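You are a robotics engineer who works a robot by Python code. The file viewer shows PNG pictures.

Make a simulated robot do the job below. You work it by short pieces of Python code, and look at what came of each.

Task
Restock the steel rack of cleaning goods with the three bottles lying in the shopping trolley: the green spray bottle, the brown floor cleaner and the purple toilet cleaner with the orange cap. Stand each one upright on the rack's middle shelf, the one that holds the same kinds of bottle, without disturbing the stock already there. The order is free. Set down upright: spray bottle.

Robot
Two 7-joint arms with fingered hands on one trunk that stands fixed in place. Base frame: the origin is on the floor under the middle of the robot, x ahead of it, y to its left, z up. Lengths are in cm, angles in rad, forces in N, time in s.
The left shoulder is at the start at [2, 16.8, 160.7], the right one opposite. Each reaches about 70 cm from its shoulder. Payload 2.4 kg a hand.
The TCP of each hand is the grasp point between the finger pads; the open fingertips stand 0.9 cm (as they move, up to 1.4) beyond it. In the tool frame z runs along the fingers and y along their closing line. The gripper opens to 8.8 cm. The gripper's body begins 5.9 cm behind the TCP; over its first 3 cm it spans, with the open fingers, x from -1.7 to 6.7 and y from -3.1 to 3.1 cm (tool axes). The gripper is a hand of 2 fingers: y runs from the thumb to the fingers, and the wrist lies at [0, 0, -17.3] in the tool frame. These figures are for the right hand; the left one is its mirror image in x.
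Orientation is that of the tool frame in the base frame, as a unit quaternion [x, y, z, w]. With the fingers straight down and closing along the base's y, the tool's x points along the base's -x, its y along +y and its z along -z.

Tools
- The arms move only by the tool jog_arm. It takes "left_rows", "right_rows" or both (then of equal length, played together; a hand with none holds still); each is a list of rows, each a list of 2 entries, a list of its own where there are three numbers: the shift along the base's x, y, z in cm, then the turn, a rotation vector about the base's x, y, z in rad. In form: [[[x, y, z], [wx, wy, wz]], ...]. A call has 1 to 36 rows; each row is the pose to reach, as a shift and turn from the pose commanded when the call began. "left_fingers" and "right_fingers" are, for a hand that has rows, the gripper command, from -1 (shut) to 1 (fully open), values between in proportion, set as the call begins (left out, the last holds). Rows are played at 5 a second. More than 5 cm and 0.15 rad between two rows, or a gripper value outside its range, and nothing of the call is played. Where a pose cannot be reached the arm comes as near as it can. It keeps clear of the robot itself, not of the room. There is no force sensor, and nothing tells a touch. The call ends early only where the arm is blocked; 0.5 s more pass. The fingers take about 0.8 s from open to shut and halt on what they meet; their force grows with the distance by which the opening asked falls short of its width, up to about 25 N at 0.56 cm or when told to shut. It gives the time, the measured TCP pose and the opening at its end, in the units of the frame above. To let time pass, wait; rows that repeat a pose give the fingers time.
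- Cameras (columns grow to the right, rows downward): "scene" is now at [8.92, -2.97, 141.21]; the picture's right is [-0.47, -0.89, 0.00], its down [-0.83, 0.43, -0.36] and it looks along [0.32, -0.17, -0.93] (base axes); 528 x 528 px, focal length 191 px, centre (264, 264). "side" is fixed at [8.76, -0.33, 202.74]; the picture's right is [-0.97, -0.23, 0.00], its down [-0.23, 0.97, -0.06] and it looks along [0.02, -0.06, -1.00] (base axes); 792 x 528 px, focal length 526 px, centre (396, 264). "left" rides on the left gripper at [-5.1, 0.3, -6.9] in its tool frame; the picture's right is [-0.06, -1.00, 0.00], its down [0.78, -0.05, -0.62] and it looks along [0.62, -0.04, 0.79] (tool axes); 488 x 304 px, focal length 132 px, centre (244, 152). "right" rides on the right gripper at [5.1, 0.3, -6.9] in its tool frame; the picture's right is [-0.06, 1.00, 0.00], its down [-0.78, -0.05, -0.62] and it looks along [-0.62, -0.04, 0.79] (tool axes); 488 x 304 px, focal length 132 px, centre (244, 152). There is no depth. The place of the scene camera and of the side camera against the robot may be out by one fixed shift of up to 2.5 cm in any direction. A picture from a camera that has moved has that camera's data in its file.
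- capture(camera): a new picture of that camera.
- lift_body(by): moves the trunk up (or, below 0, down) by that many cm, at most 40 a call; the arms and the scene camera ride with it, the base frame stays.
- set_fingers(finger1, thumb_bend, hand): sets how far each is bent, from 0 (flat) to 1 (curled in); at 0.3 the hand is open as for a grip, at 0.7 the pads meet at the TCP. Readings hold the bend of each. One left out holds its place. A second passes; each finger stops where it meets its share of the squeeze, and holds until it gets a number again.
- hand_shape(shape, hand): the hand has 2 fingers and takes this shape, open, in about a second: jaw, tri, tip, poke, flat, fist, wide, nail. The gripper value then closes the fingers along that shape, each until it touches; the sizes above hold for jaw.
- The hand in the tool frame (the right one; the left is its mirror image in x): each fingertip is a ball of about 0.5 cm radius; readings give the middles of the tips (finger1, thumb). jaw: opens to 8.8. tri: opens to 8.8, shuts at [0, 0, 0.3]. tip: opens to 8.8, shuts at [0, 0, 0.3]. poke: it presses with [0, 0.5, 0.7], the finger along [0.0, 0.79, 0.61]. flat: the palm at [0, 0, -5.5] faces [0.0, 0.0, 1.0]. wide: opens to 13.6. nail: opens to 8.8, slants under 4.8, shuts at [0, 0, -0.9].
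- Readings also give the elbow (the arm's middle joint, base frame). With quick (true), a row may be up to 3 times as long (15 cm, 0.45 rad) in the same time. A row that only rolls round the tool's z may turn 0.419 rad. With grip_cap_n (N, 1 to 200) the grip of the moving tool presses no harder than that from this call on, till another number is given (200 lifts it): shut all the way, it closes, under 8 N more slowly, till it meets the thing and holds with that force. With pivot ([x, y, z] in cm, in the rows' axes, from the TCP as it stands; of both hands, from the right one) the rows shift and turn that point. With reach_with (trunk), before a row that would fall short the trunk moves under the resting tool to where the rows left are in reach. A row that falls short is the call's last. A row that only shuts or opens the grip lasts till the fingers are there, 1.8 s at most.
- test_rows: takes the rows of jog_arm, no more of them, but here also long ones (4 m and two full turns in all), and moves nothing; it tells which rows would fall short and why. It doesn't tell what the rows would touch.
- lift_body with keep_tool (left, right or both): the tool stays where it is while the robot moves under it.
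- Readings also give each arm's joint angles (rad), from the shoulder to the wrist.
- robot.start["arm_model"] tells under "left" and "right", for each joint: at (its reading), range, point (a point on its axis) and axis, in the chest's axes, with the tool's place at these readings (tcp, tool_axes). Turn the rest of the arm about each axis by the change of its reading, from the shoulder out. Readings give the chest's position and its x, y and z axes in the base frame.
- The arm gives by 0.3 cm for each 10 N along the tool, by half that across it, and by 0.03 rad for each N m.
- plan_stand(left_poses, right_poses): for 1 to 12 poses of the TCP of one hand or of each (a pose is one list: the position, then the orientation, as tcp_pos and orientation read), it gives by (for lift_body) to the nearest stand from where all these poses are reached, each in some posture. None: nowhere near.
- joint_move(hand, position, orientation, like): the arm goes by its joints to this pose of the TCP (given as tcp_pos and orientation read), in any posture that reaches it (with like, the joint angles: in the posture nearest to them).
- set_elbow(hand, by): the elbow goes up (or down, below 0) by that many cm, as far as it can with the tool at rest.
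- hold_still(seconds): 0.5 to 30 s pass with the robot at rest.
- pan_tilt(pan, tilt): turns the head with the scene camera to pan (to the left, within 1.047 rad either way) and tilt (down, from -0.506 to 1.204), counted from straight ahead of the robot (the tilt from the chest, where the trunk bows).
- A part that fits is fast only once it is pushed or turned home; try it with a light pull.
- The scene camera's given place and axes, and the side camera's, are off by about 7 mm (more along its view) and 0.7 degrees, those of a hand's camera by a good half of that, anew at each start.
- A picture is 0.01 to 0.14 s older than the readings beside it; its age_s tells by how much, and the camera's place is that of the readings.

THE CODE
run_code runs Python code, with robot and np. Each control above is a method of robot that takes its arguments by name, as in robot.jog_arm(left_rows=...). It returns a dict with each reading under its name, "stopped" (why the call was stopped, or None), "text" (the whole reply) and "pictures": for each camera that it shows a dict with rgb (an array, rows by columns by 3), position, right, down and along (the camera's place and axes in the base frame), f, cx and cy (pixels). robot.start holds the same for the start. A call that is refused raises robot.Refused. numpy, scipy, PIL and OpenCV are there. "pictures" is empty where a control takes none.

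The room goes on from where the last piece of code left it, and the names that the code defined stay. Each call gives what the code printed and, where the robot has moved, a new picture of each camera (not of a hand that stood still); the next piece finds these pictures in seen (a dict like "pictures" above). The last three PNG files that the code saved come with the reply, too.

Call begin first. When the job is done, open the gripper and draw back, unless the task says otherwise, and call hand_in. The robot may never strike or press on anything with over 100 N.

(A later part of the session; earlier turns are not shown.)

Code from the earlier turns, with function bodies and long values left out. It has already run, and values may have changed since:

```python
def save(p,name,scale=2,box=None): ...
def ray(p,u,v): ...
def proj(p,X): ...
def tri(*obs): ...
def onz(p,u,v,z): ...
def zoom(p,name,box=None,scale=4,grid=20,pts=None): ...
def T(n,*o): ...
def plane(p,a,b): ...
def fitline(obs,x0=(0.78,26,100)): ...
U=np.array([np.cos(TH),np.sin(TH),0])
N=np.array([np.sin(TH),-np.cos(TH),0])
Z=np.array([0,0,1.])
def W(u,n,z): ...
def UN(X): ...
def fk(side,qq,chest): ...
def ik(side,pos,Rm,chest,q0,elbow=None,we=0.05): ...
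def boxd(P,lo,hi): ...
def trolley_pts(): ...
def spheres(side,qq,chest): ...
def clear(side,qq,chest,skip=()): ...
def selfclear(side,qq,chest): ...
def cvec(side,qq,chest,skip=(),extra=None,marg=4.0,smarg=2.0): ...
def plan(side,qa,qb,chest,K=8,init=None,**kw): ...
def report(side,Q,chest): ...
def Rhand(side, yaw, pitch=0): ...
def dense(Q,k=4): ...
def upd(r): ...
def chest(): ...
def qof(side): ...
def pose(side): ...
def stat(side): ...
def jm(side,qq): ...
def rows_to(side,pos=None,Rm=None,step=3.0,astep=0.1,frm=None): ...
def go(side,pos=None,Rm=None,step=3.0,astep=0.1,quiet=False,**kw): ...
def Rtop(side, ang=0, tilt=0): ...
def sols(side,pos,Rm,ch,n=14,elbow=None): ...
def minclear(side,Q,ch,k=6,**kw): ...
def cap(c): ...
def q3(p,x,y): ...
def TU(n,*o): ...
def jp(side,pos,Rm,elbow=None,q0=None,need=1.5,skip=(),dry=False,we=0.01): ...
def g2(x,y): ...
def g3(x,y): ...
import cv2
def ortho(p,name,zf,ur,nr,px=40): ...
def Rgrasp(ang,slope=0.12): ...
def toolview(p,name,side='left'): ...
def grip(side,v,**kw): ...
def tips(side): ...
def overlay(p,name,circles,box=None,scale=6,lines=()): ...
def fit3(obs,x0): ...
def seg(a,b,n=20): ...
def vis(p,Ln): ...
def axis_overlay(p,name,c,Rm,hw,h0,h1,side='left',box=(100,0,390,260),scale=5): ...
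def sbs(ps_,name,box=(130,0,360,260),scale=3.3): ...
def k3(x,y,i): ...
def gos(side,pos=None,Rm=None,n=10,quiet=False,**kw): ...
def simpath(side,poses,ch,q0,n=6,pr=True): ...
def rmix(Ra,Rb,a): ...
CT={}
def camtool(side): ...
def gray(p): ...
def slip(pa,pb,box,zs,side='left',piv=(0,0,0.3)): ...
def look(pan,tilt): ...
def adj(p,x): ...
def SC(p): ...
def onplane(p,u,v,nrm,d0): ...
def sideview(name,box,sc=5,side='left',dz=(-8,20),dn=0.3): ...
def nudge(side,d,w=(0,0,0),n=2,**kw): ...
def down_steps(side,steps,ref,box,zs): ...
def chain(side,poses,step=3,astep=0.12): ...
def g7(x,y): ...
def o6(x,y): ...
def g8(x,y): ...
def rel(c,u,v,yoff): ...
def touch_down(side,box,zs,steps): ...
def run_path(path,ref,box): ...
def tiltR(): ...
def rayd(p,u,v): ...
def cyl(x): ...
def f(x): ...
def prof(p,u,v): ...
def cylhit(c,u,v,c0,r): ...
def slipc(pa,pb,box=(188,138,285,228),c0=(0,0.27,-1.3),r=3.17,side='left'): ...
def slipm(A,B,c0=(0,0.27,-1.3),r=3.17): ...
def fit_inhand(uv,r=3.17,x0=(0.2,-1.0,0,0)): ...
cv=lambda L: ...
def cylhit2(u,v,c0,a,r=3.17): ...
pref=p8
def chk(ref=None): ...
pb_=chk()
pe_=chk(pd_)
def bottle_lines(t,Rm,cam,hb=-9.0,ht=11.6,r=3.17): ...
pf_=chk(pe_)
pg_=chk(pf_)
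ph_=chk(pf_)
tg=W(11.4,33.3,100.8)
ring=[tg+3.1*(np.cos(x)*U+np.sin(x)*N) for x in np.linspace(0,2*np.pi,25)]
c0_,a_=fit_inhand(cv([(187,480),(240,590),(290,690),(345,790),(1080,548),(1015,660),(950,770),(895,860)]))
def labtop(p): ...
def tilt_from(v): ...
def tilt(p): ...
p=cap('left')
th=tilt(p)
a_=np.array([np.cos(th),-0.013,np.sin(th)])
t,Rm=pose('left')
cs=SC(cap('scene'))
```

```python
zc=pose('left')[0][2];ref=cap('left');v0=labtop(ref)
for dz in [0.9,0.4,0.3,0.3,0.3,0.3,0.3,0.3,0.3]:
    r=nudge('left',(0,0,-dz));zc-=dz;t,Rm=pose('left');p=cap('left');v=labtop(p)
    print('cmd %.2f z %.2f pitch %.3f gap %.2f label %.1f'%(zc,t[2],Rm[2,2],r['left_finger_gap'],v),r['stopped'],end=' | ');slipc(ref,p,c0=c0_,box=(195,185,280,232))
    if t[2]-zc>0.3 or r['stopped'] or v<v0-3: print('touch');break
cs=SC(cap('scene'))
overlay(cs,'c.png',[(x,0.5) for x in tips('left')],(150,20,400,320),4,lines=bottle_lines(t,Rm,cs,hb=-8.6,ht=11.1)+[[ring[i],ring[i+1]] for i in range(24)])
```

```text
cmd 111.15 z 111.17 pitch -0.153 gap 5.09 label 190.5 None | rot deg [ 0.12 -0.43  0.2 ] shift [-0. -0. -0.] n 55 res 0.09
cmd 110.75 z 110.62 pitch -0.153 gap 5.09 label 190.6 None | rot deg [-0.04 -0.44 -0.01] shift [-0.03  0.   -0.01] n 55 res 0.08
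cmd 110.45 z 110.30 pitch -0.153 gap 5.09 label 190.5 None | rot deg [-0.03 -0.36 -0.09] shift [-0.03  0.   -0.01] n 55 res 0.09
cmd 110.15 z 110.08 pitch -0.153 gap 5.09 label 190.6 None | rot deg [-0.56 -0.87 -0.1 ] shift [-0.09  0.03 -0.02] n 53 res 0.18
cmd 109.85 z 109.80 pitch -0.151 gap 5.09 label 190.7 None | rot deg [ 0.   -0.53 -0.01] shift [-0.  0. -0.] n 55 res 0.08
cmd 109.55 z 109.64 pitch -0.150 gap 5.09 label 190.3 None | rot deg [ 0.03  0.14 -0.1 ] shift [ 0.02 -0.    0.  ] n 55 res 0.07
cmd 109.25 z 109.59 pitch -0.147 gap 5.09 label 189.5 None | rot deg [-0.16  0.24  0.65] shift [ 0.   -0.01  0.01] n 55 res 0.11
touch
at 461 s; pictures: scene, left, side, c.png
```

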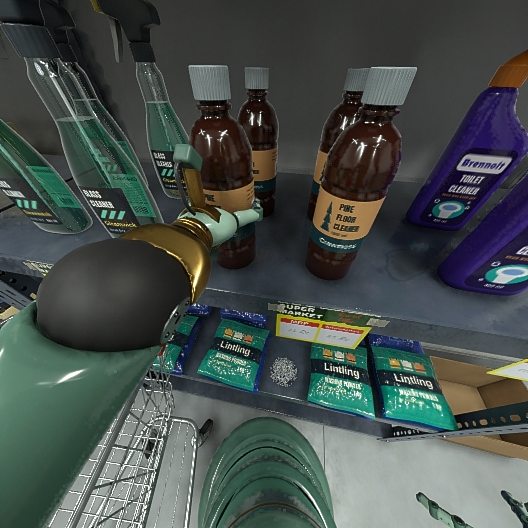

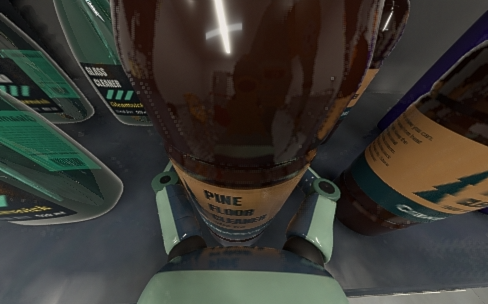

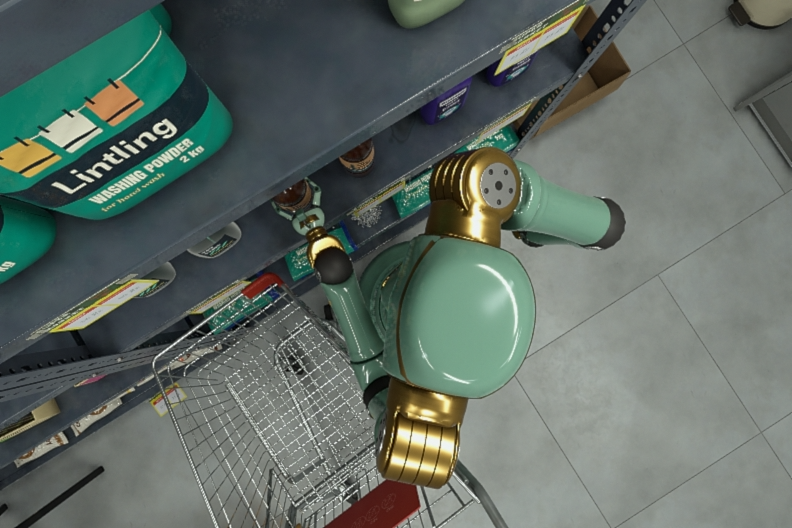

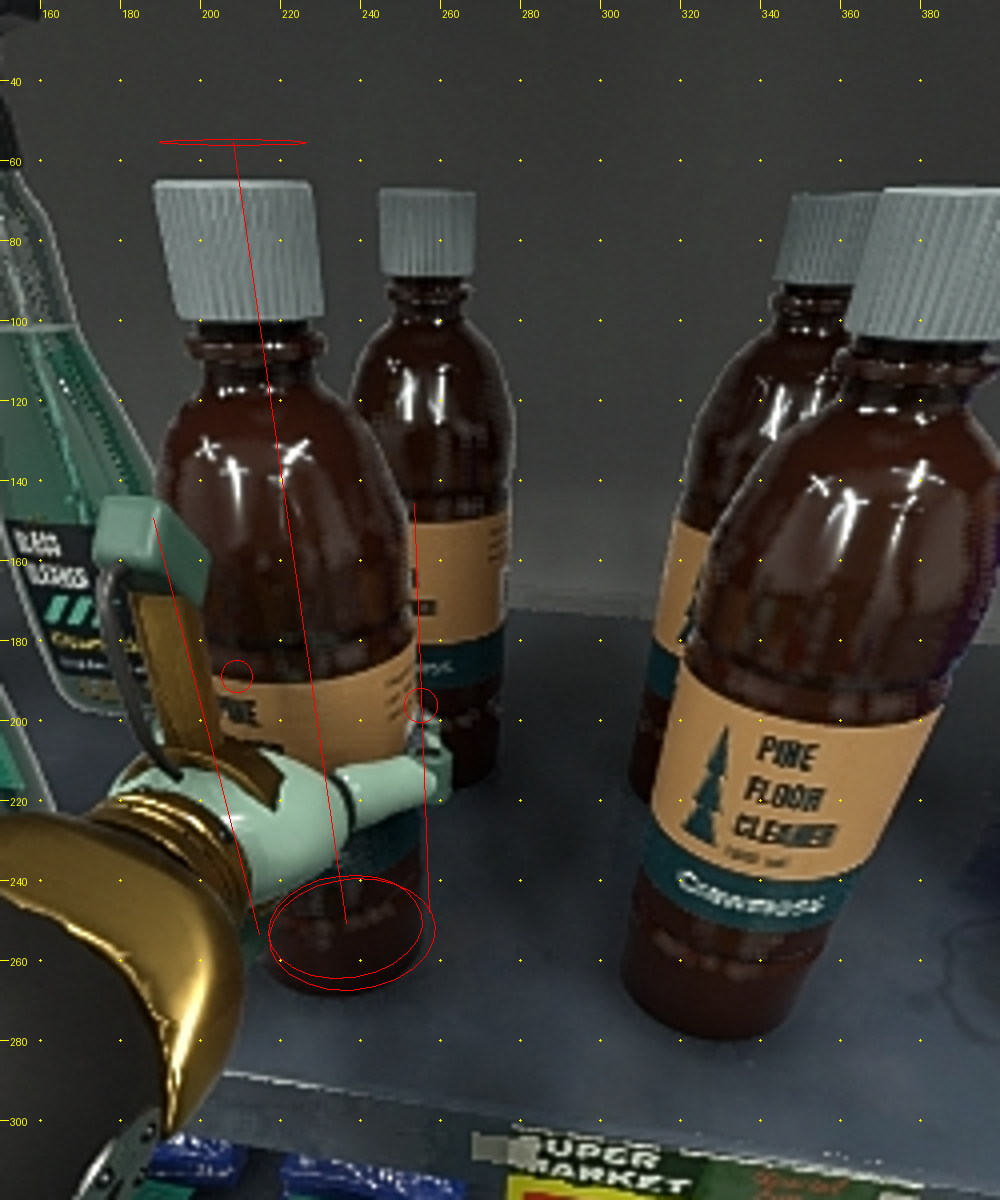

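```python
nudge('left',(0,0,0.15));stat('left')
grip('left',-0.05);upd(robot.hold_still(seconds=0.7));p=cap('left');print(labtop(p));slipc(ref,p,c0=c0_,box=(195,185,280,232))
grip('left',0.4);upd(robot.hold_still(seconds=1.0));p=cap('left');print(labtop(p));slipc(ref,p,c0=c0_,box=(195,185,280,232));stat('left')
```

```text
left t 461.8 stop None tcp [ 11.47  34.2  109.61] z [-0.05  0.99 -0.15] x [ 0.01 -0.15 -0.99] gap 5.09 q [ 0.12  0.1  -0.95  1.84 -0.21 -0.42  1.92] el [ 17.2  -7.2 108.6] chest 135.58 (np.float64(3.3), 'brownF', 'hand')
gap 6.73 [[0.0, 3.83, 0.46], [0.07, -3.8, 0.23]] [0.41, 0.39] None
189.70941054808685
rot deg [-1.18 -0.5   2.4 ] shift [-0.11 -0.11 -0.04] n 55 res 0.15
gap 9.31 [[0.06, 5.19, 0.2], [-0.04, -5.37, 0.02]] [0.26, 0.31] None
189.71711899791234
rot deg [-1.3  -0.61  2.22] shift [-0.14 -0.1  -0.05] n 55 res 0.13
left t 466.3 stop None tcp [ 11.55  34.22 109.39] z [-0.05  0.99 -0.15] x [ 0.01 -0.15 -0.99] gap 9.32 q [ 0.12  0.1  -0.95  1.84 -0.2  -0.42  1.92] el [ 17.2  -7.4 108.7] chest 135.51 (np.float64(3.3), 'brownF', 'hand')
at 466 s; pictures: scene, left, side
```

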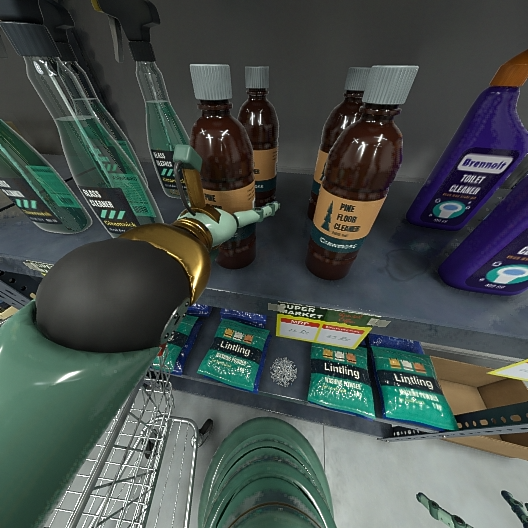

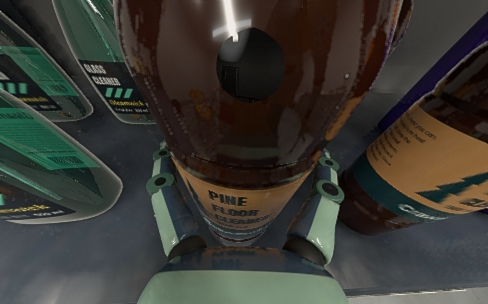

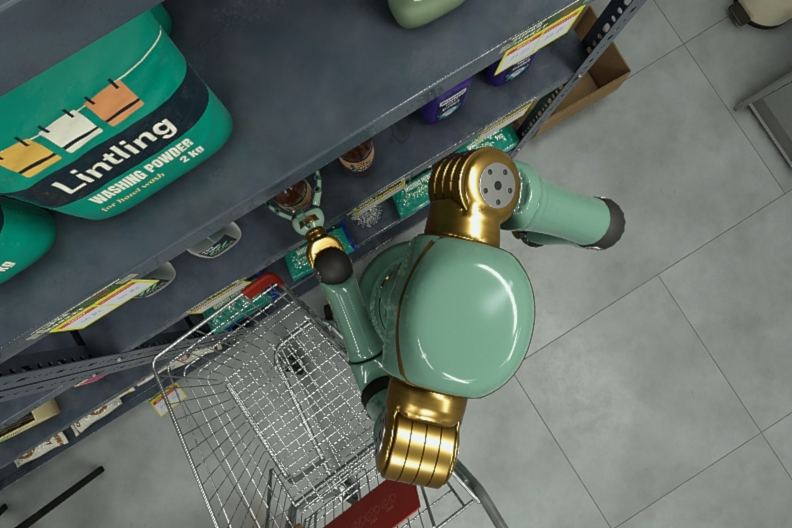

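```python
t,Rm=pose('left');h=Rm[:,2].copy();h[2]=0;h/=np.linalg.norm(h)
gos('left',t-h*6+Z*0.5,None,n=10)
gos('left',W(14.5,22,111.5),Rhand('left',-0.35,0.12),n=10)
gos('left',W(30,15,112),Rhand('left',0,0.12),n=12)
gos('left',W(40,7,112),Rhand('left',0,0.12),n=10)
pv1=look(-0.7,0.6)
```

```text
left t 469.0 stop None tcp [ 12.01  28.11 109.74] z [-0.05  0.99 -0.15] x [ 0.01 -0.15 -0.99] gap 9.32 q [-0.03  0.27 -0.93  2.07 -0.21 -0.43  1.9 ] el [ 17.4 -13.2 109.1] chest 135.51 (np.float64(3.9), 'brownF', 'hand')
left t 471.5 stop None tcp [ 14.54  22.08 111.46] z [-0.34  0.93 -0.12] x [ 0.04 -0.11 -0.99] gap 9.32 q [ 0.24  0.74 -1.1   2.22  0.16 -0.19  1.94] el [ 29.3 -17.7 114.5] chest 135.56 (np.float64(8.8), 'sprayF', 'hand')
left t 475.1 stop None tcp [ 29.97  15.03 112.08] z [-0.    0.99 -0.12] x [ 0.   -0.12 -0.99] gap 9.32 q [-0.22  0.98 -0.46  2.22  0.22  0.01  2.02] el [ 28.2 -26.6 119.4] chest 135.55 (np.float64(14.8), 'mid', 'hand')
left t 477.3 stop None tcp [ 39.91   7.11 112.04] z [ 0.    0.99 -0.12] x [ 0.   -0.12 -0.99] gap 9.32 q [-0.48  1.29 -0.17  1.94  0.29  0.48  2.21] el [ 30.6 -29.4 127.1] chest 135.63 (np.float64(20.8), 'mid', 'hand')
at 478 s; pictures: scene, left, side
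```

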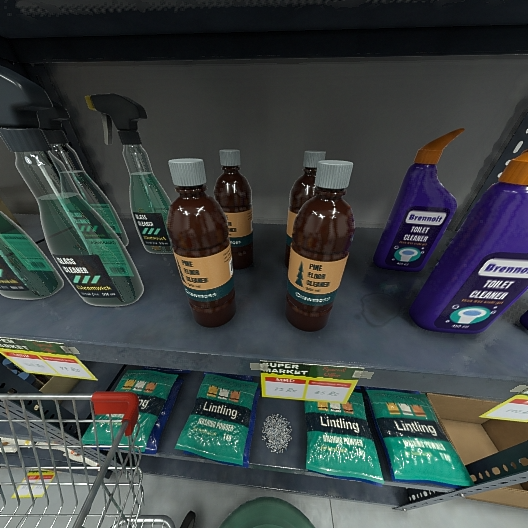

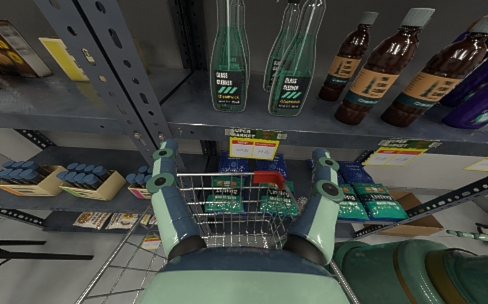

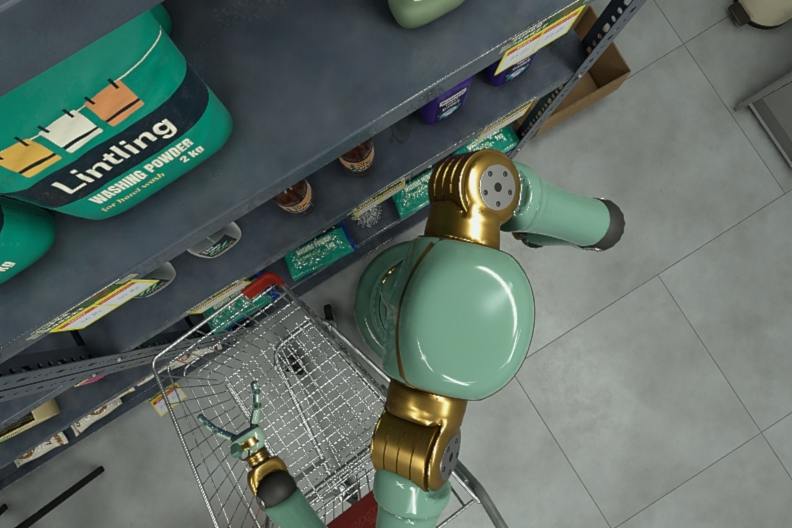

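```python
upd(robot.hold_still(seconds=3))
pL=look(-0.1,0.55);pR=look(-1.04,0.6)
sbs([pL,pR],'a.png',(0,40,528,420),1.45)
s1=cap('side');sbs([robot.start['pictures']['side'],s1],'b.png',(100,30,640,400),1.4)
g0,g1=gray(robot.start['pictures']['side']),gray(s1)
for nm,b in [('trolley far corner',(148,335,185,400)),('spray stock',(185,222,245,262)),('brown stock',(335,138,380,178)),('purple stock',(485,55,535,90))]:
    print(nm,np.round(cv2.phaseCorrelate(g0[b[1]:b[3],b[0]:b[2]].astype('f4'),g1[b[1]:b[3],b[0]:b[2]].astype('f4'))[0],2))
stat('left');stat('right')
```

```text
trolley far corner [-0.19 -0.03]
spray stock [-22.53  -9.06]
brown stock [ 0.47 -0.  ]
purple stock [18.17  0.16]
left t 484.5 stop None tcp [ 39.89   7.13 112.03] z [ 0.    0.99 -0.12] x [ 0.   -0.12 -0.99] gap 9.32 q [-0.48  1.29 -0.17  1.94  0.29  0.48  2.21] el [ 30.6 -29.4 127.1] chest 135.63 (np.float64(20.8), 'mid', 'hand')
right t 484.5 stop None tcp [-24.12  12.99  80.92] z [ 0.12  0.57 -0.81] x [0.16 0.79 0.58] gap 10.38 q [-1.03  0.1   0.01  1.29  0.9   0.41  1.31] el [-27.9  -0.2 119.7] chest 135.63 (np.float64(5.6), 'upper', 'upper')
at 484 s; pictures: scene, side, a.png, b.png
```

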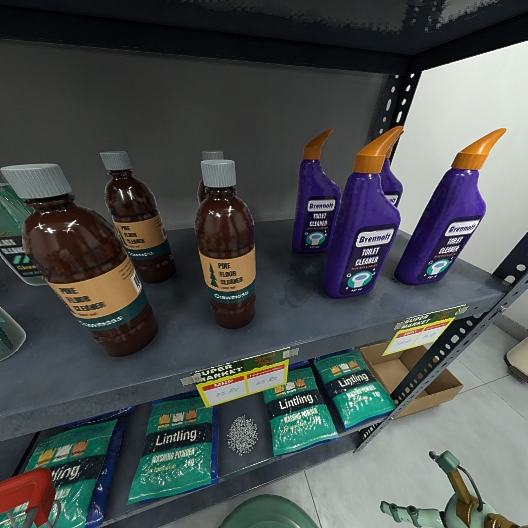

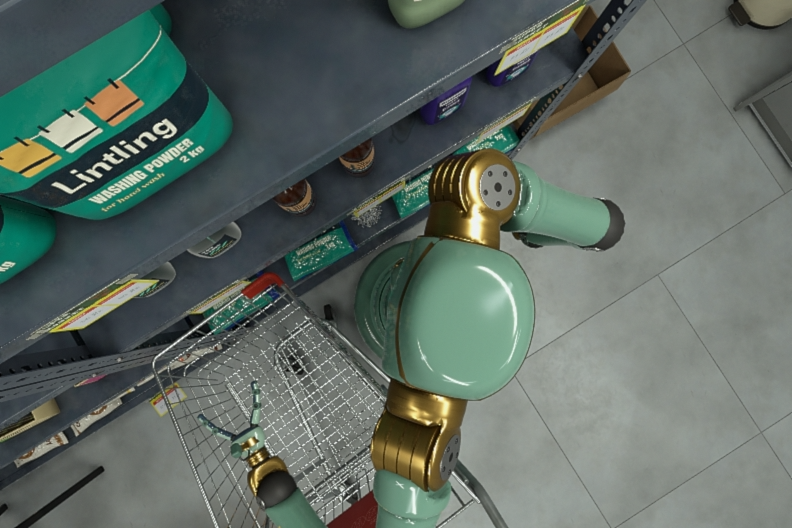

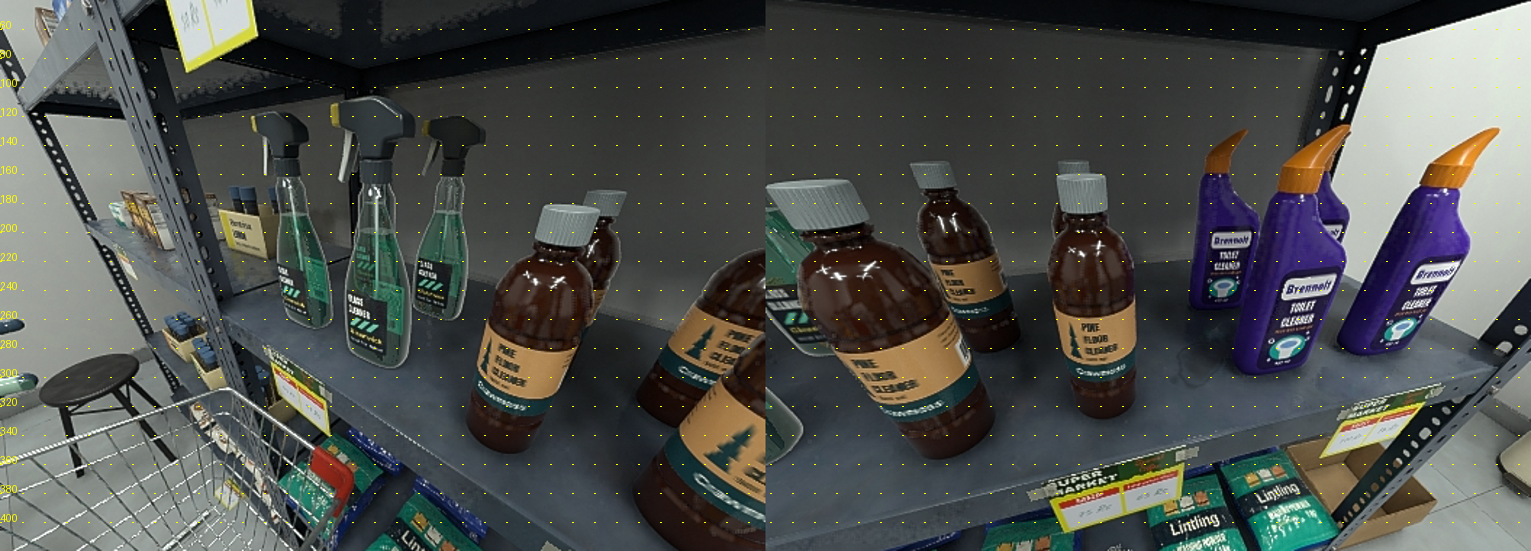

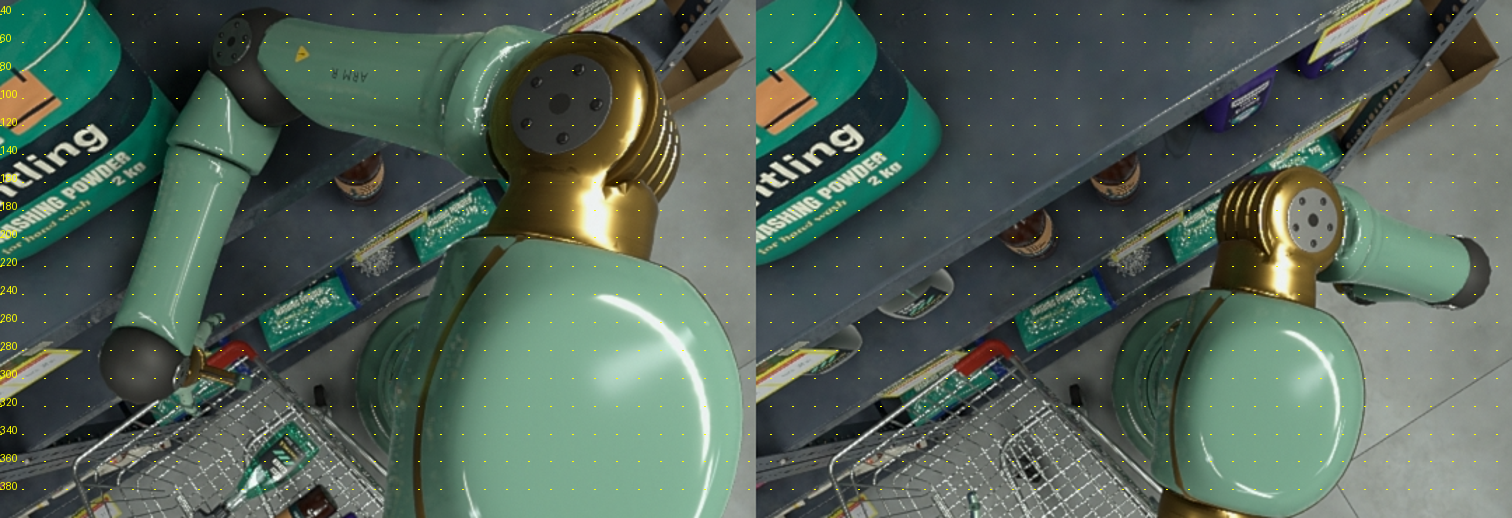

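```python
pts=[(30.3,35.3),(43.7,34.8),(-1.5,33.3),(11.3,46.5),(-1.5,46.5),(11.7,33.2),(-21.4,34),(-35.2,33.5),(-21.5,48),(30.3,49.5)]
L=[[W(u,n,100.8),W(u,n,121)] for u,n in pts]
overlay(SC(pL),'a.png',[(W(u,n,100.8),0.4) for u,n in pts if u>5],(120,80,528,380),3,lines=[l for l,(u,n) in zip(L,pts) if u>5])
overlay(SC(pR),'b.png',[(W(u,n,100.8),0.4) for u,n in pts if u<15],(0,100,528,380),2.5,lines=[l for l,(u,n) in zip(L,pts) if u<15])
```

```text
at 484 s; pictures: a.png, b.png
```

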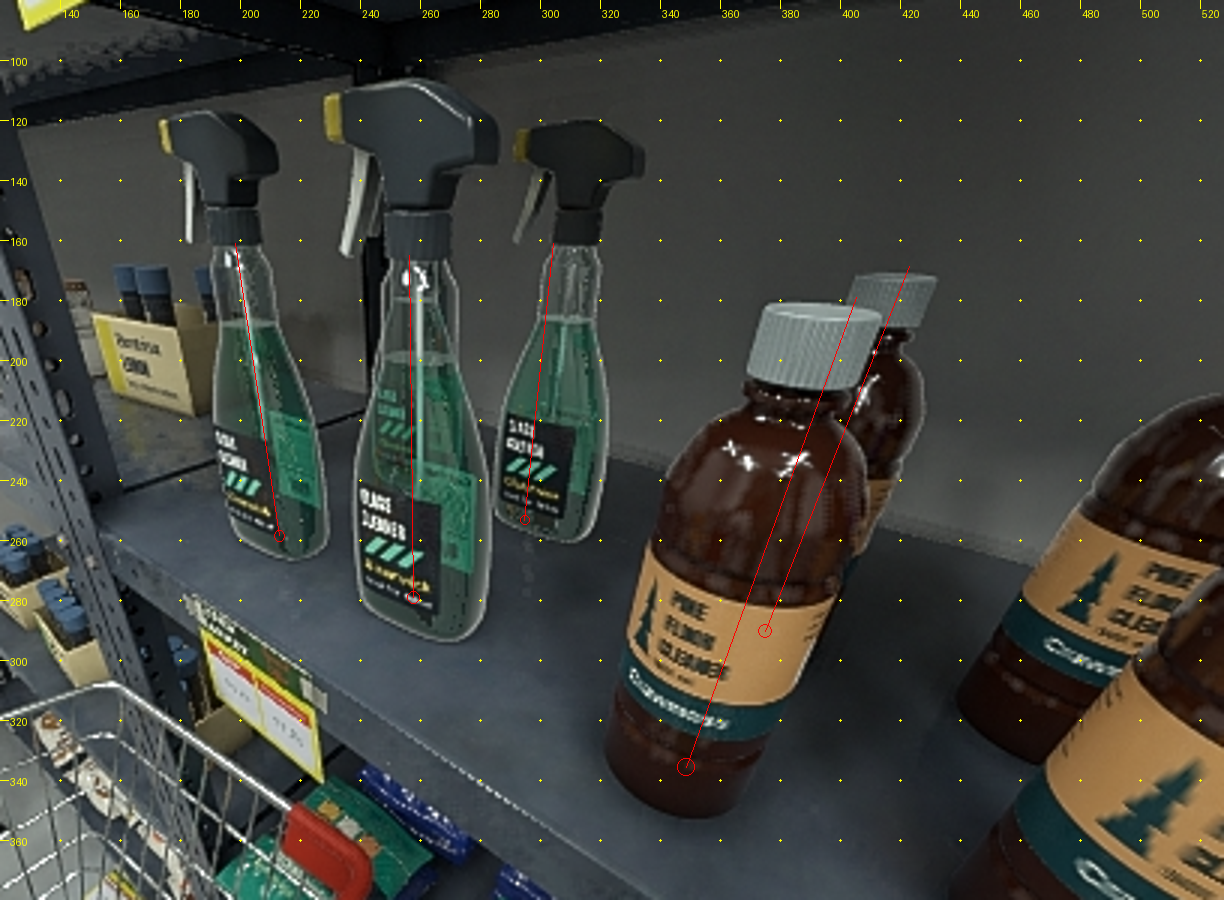

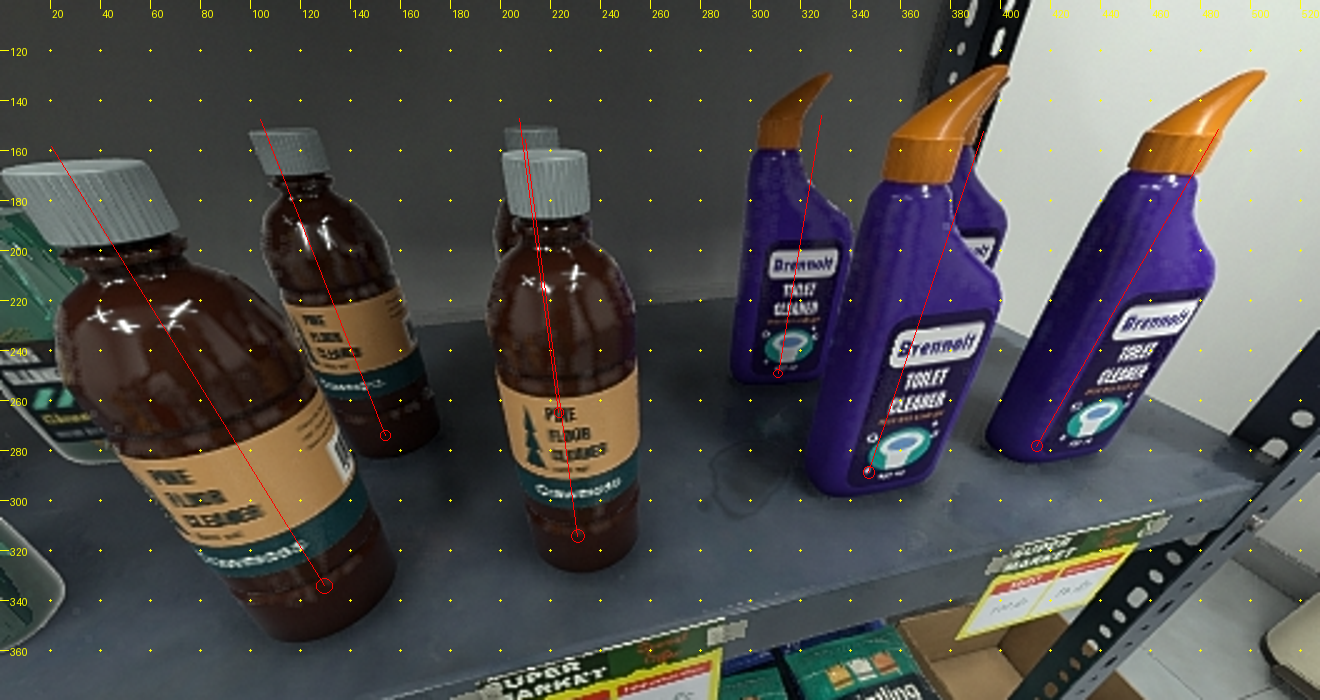

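Request:
hand_in()

```text
Handed in.
```

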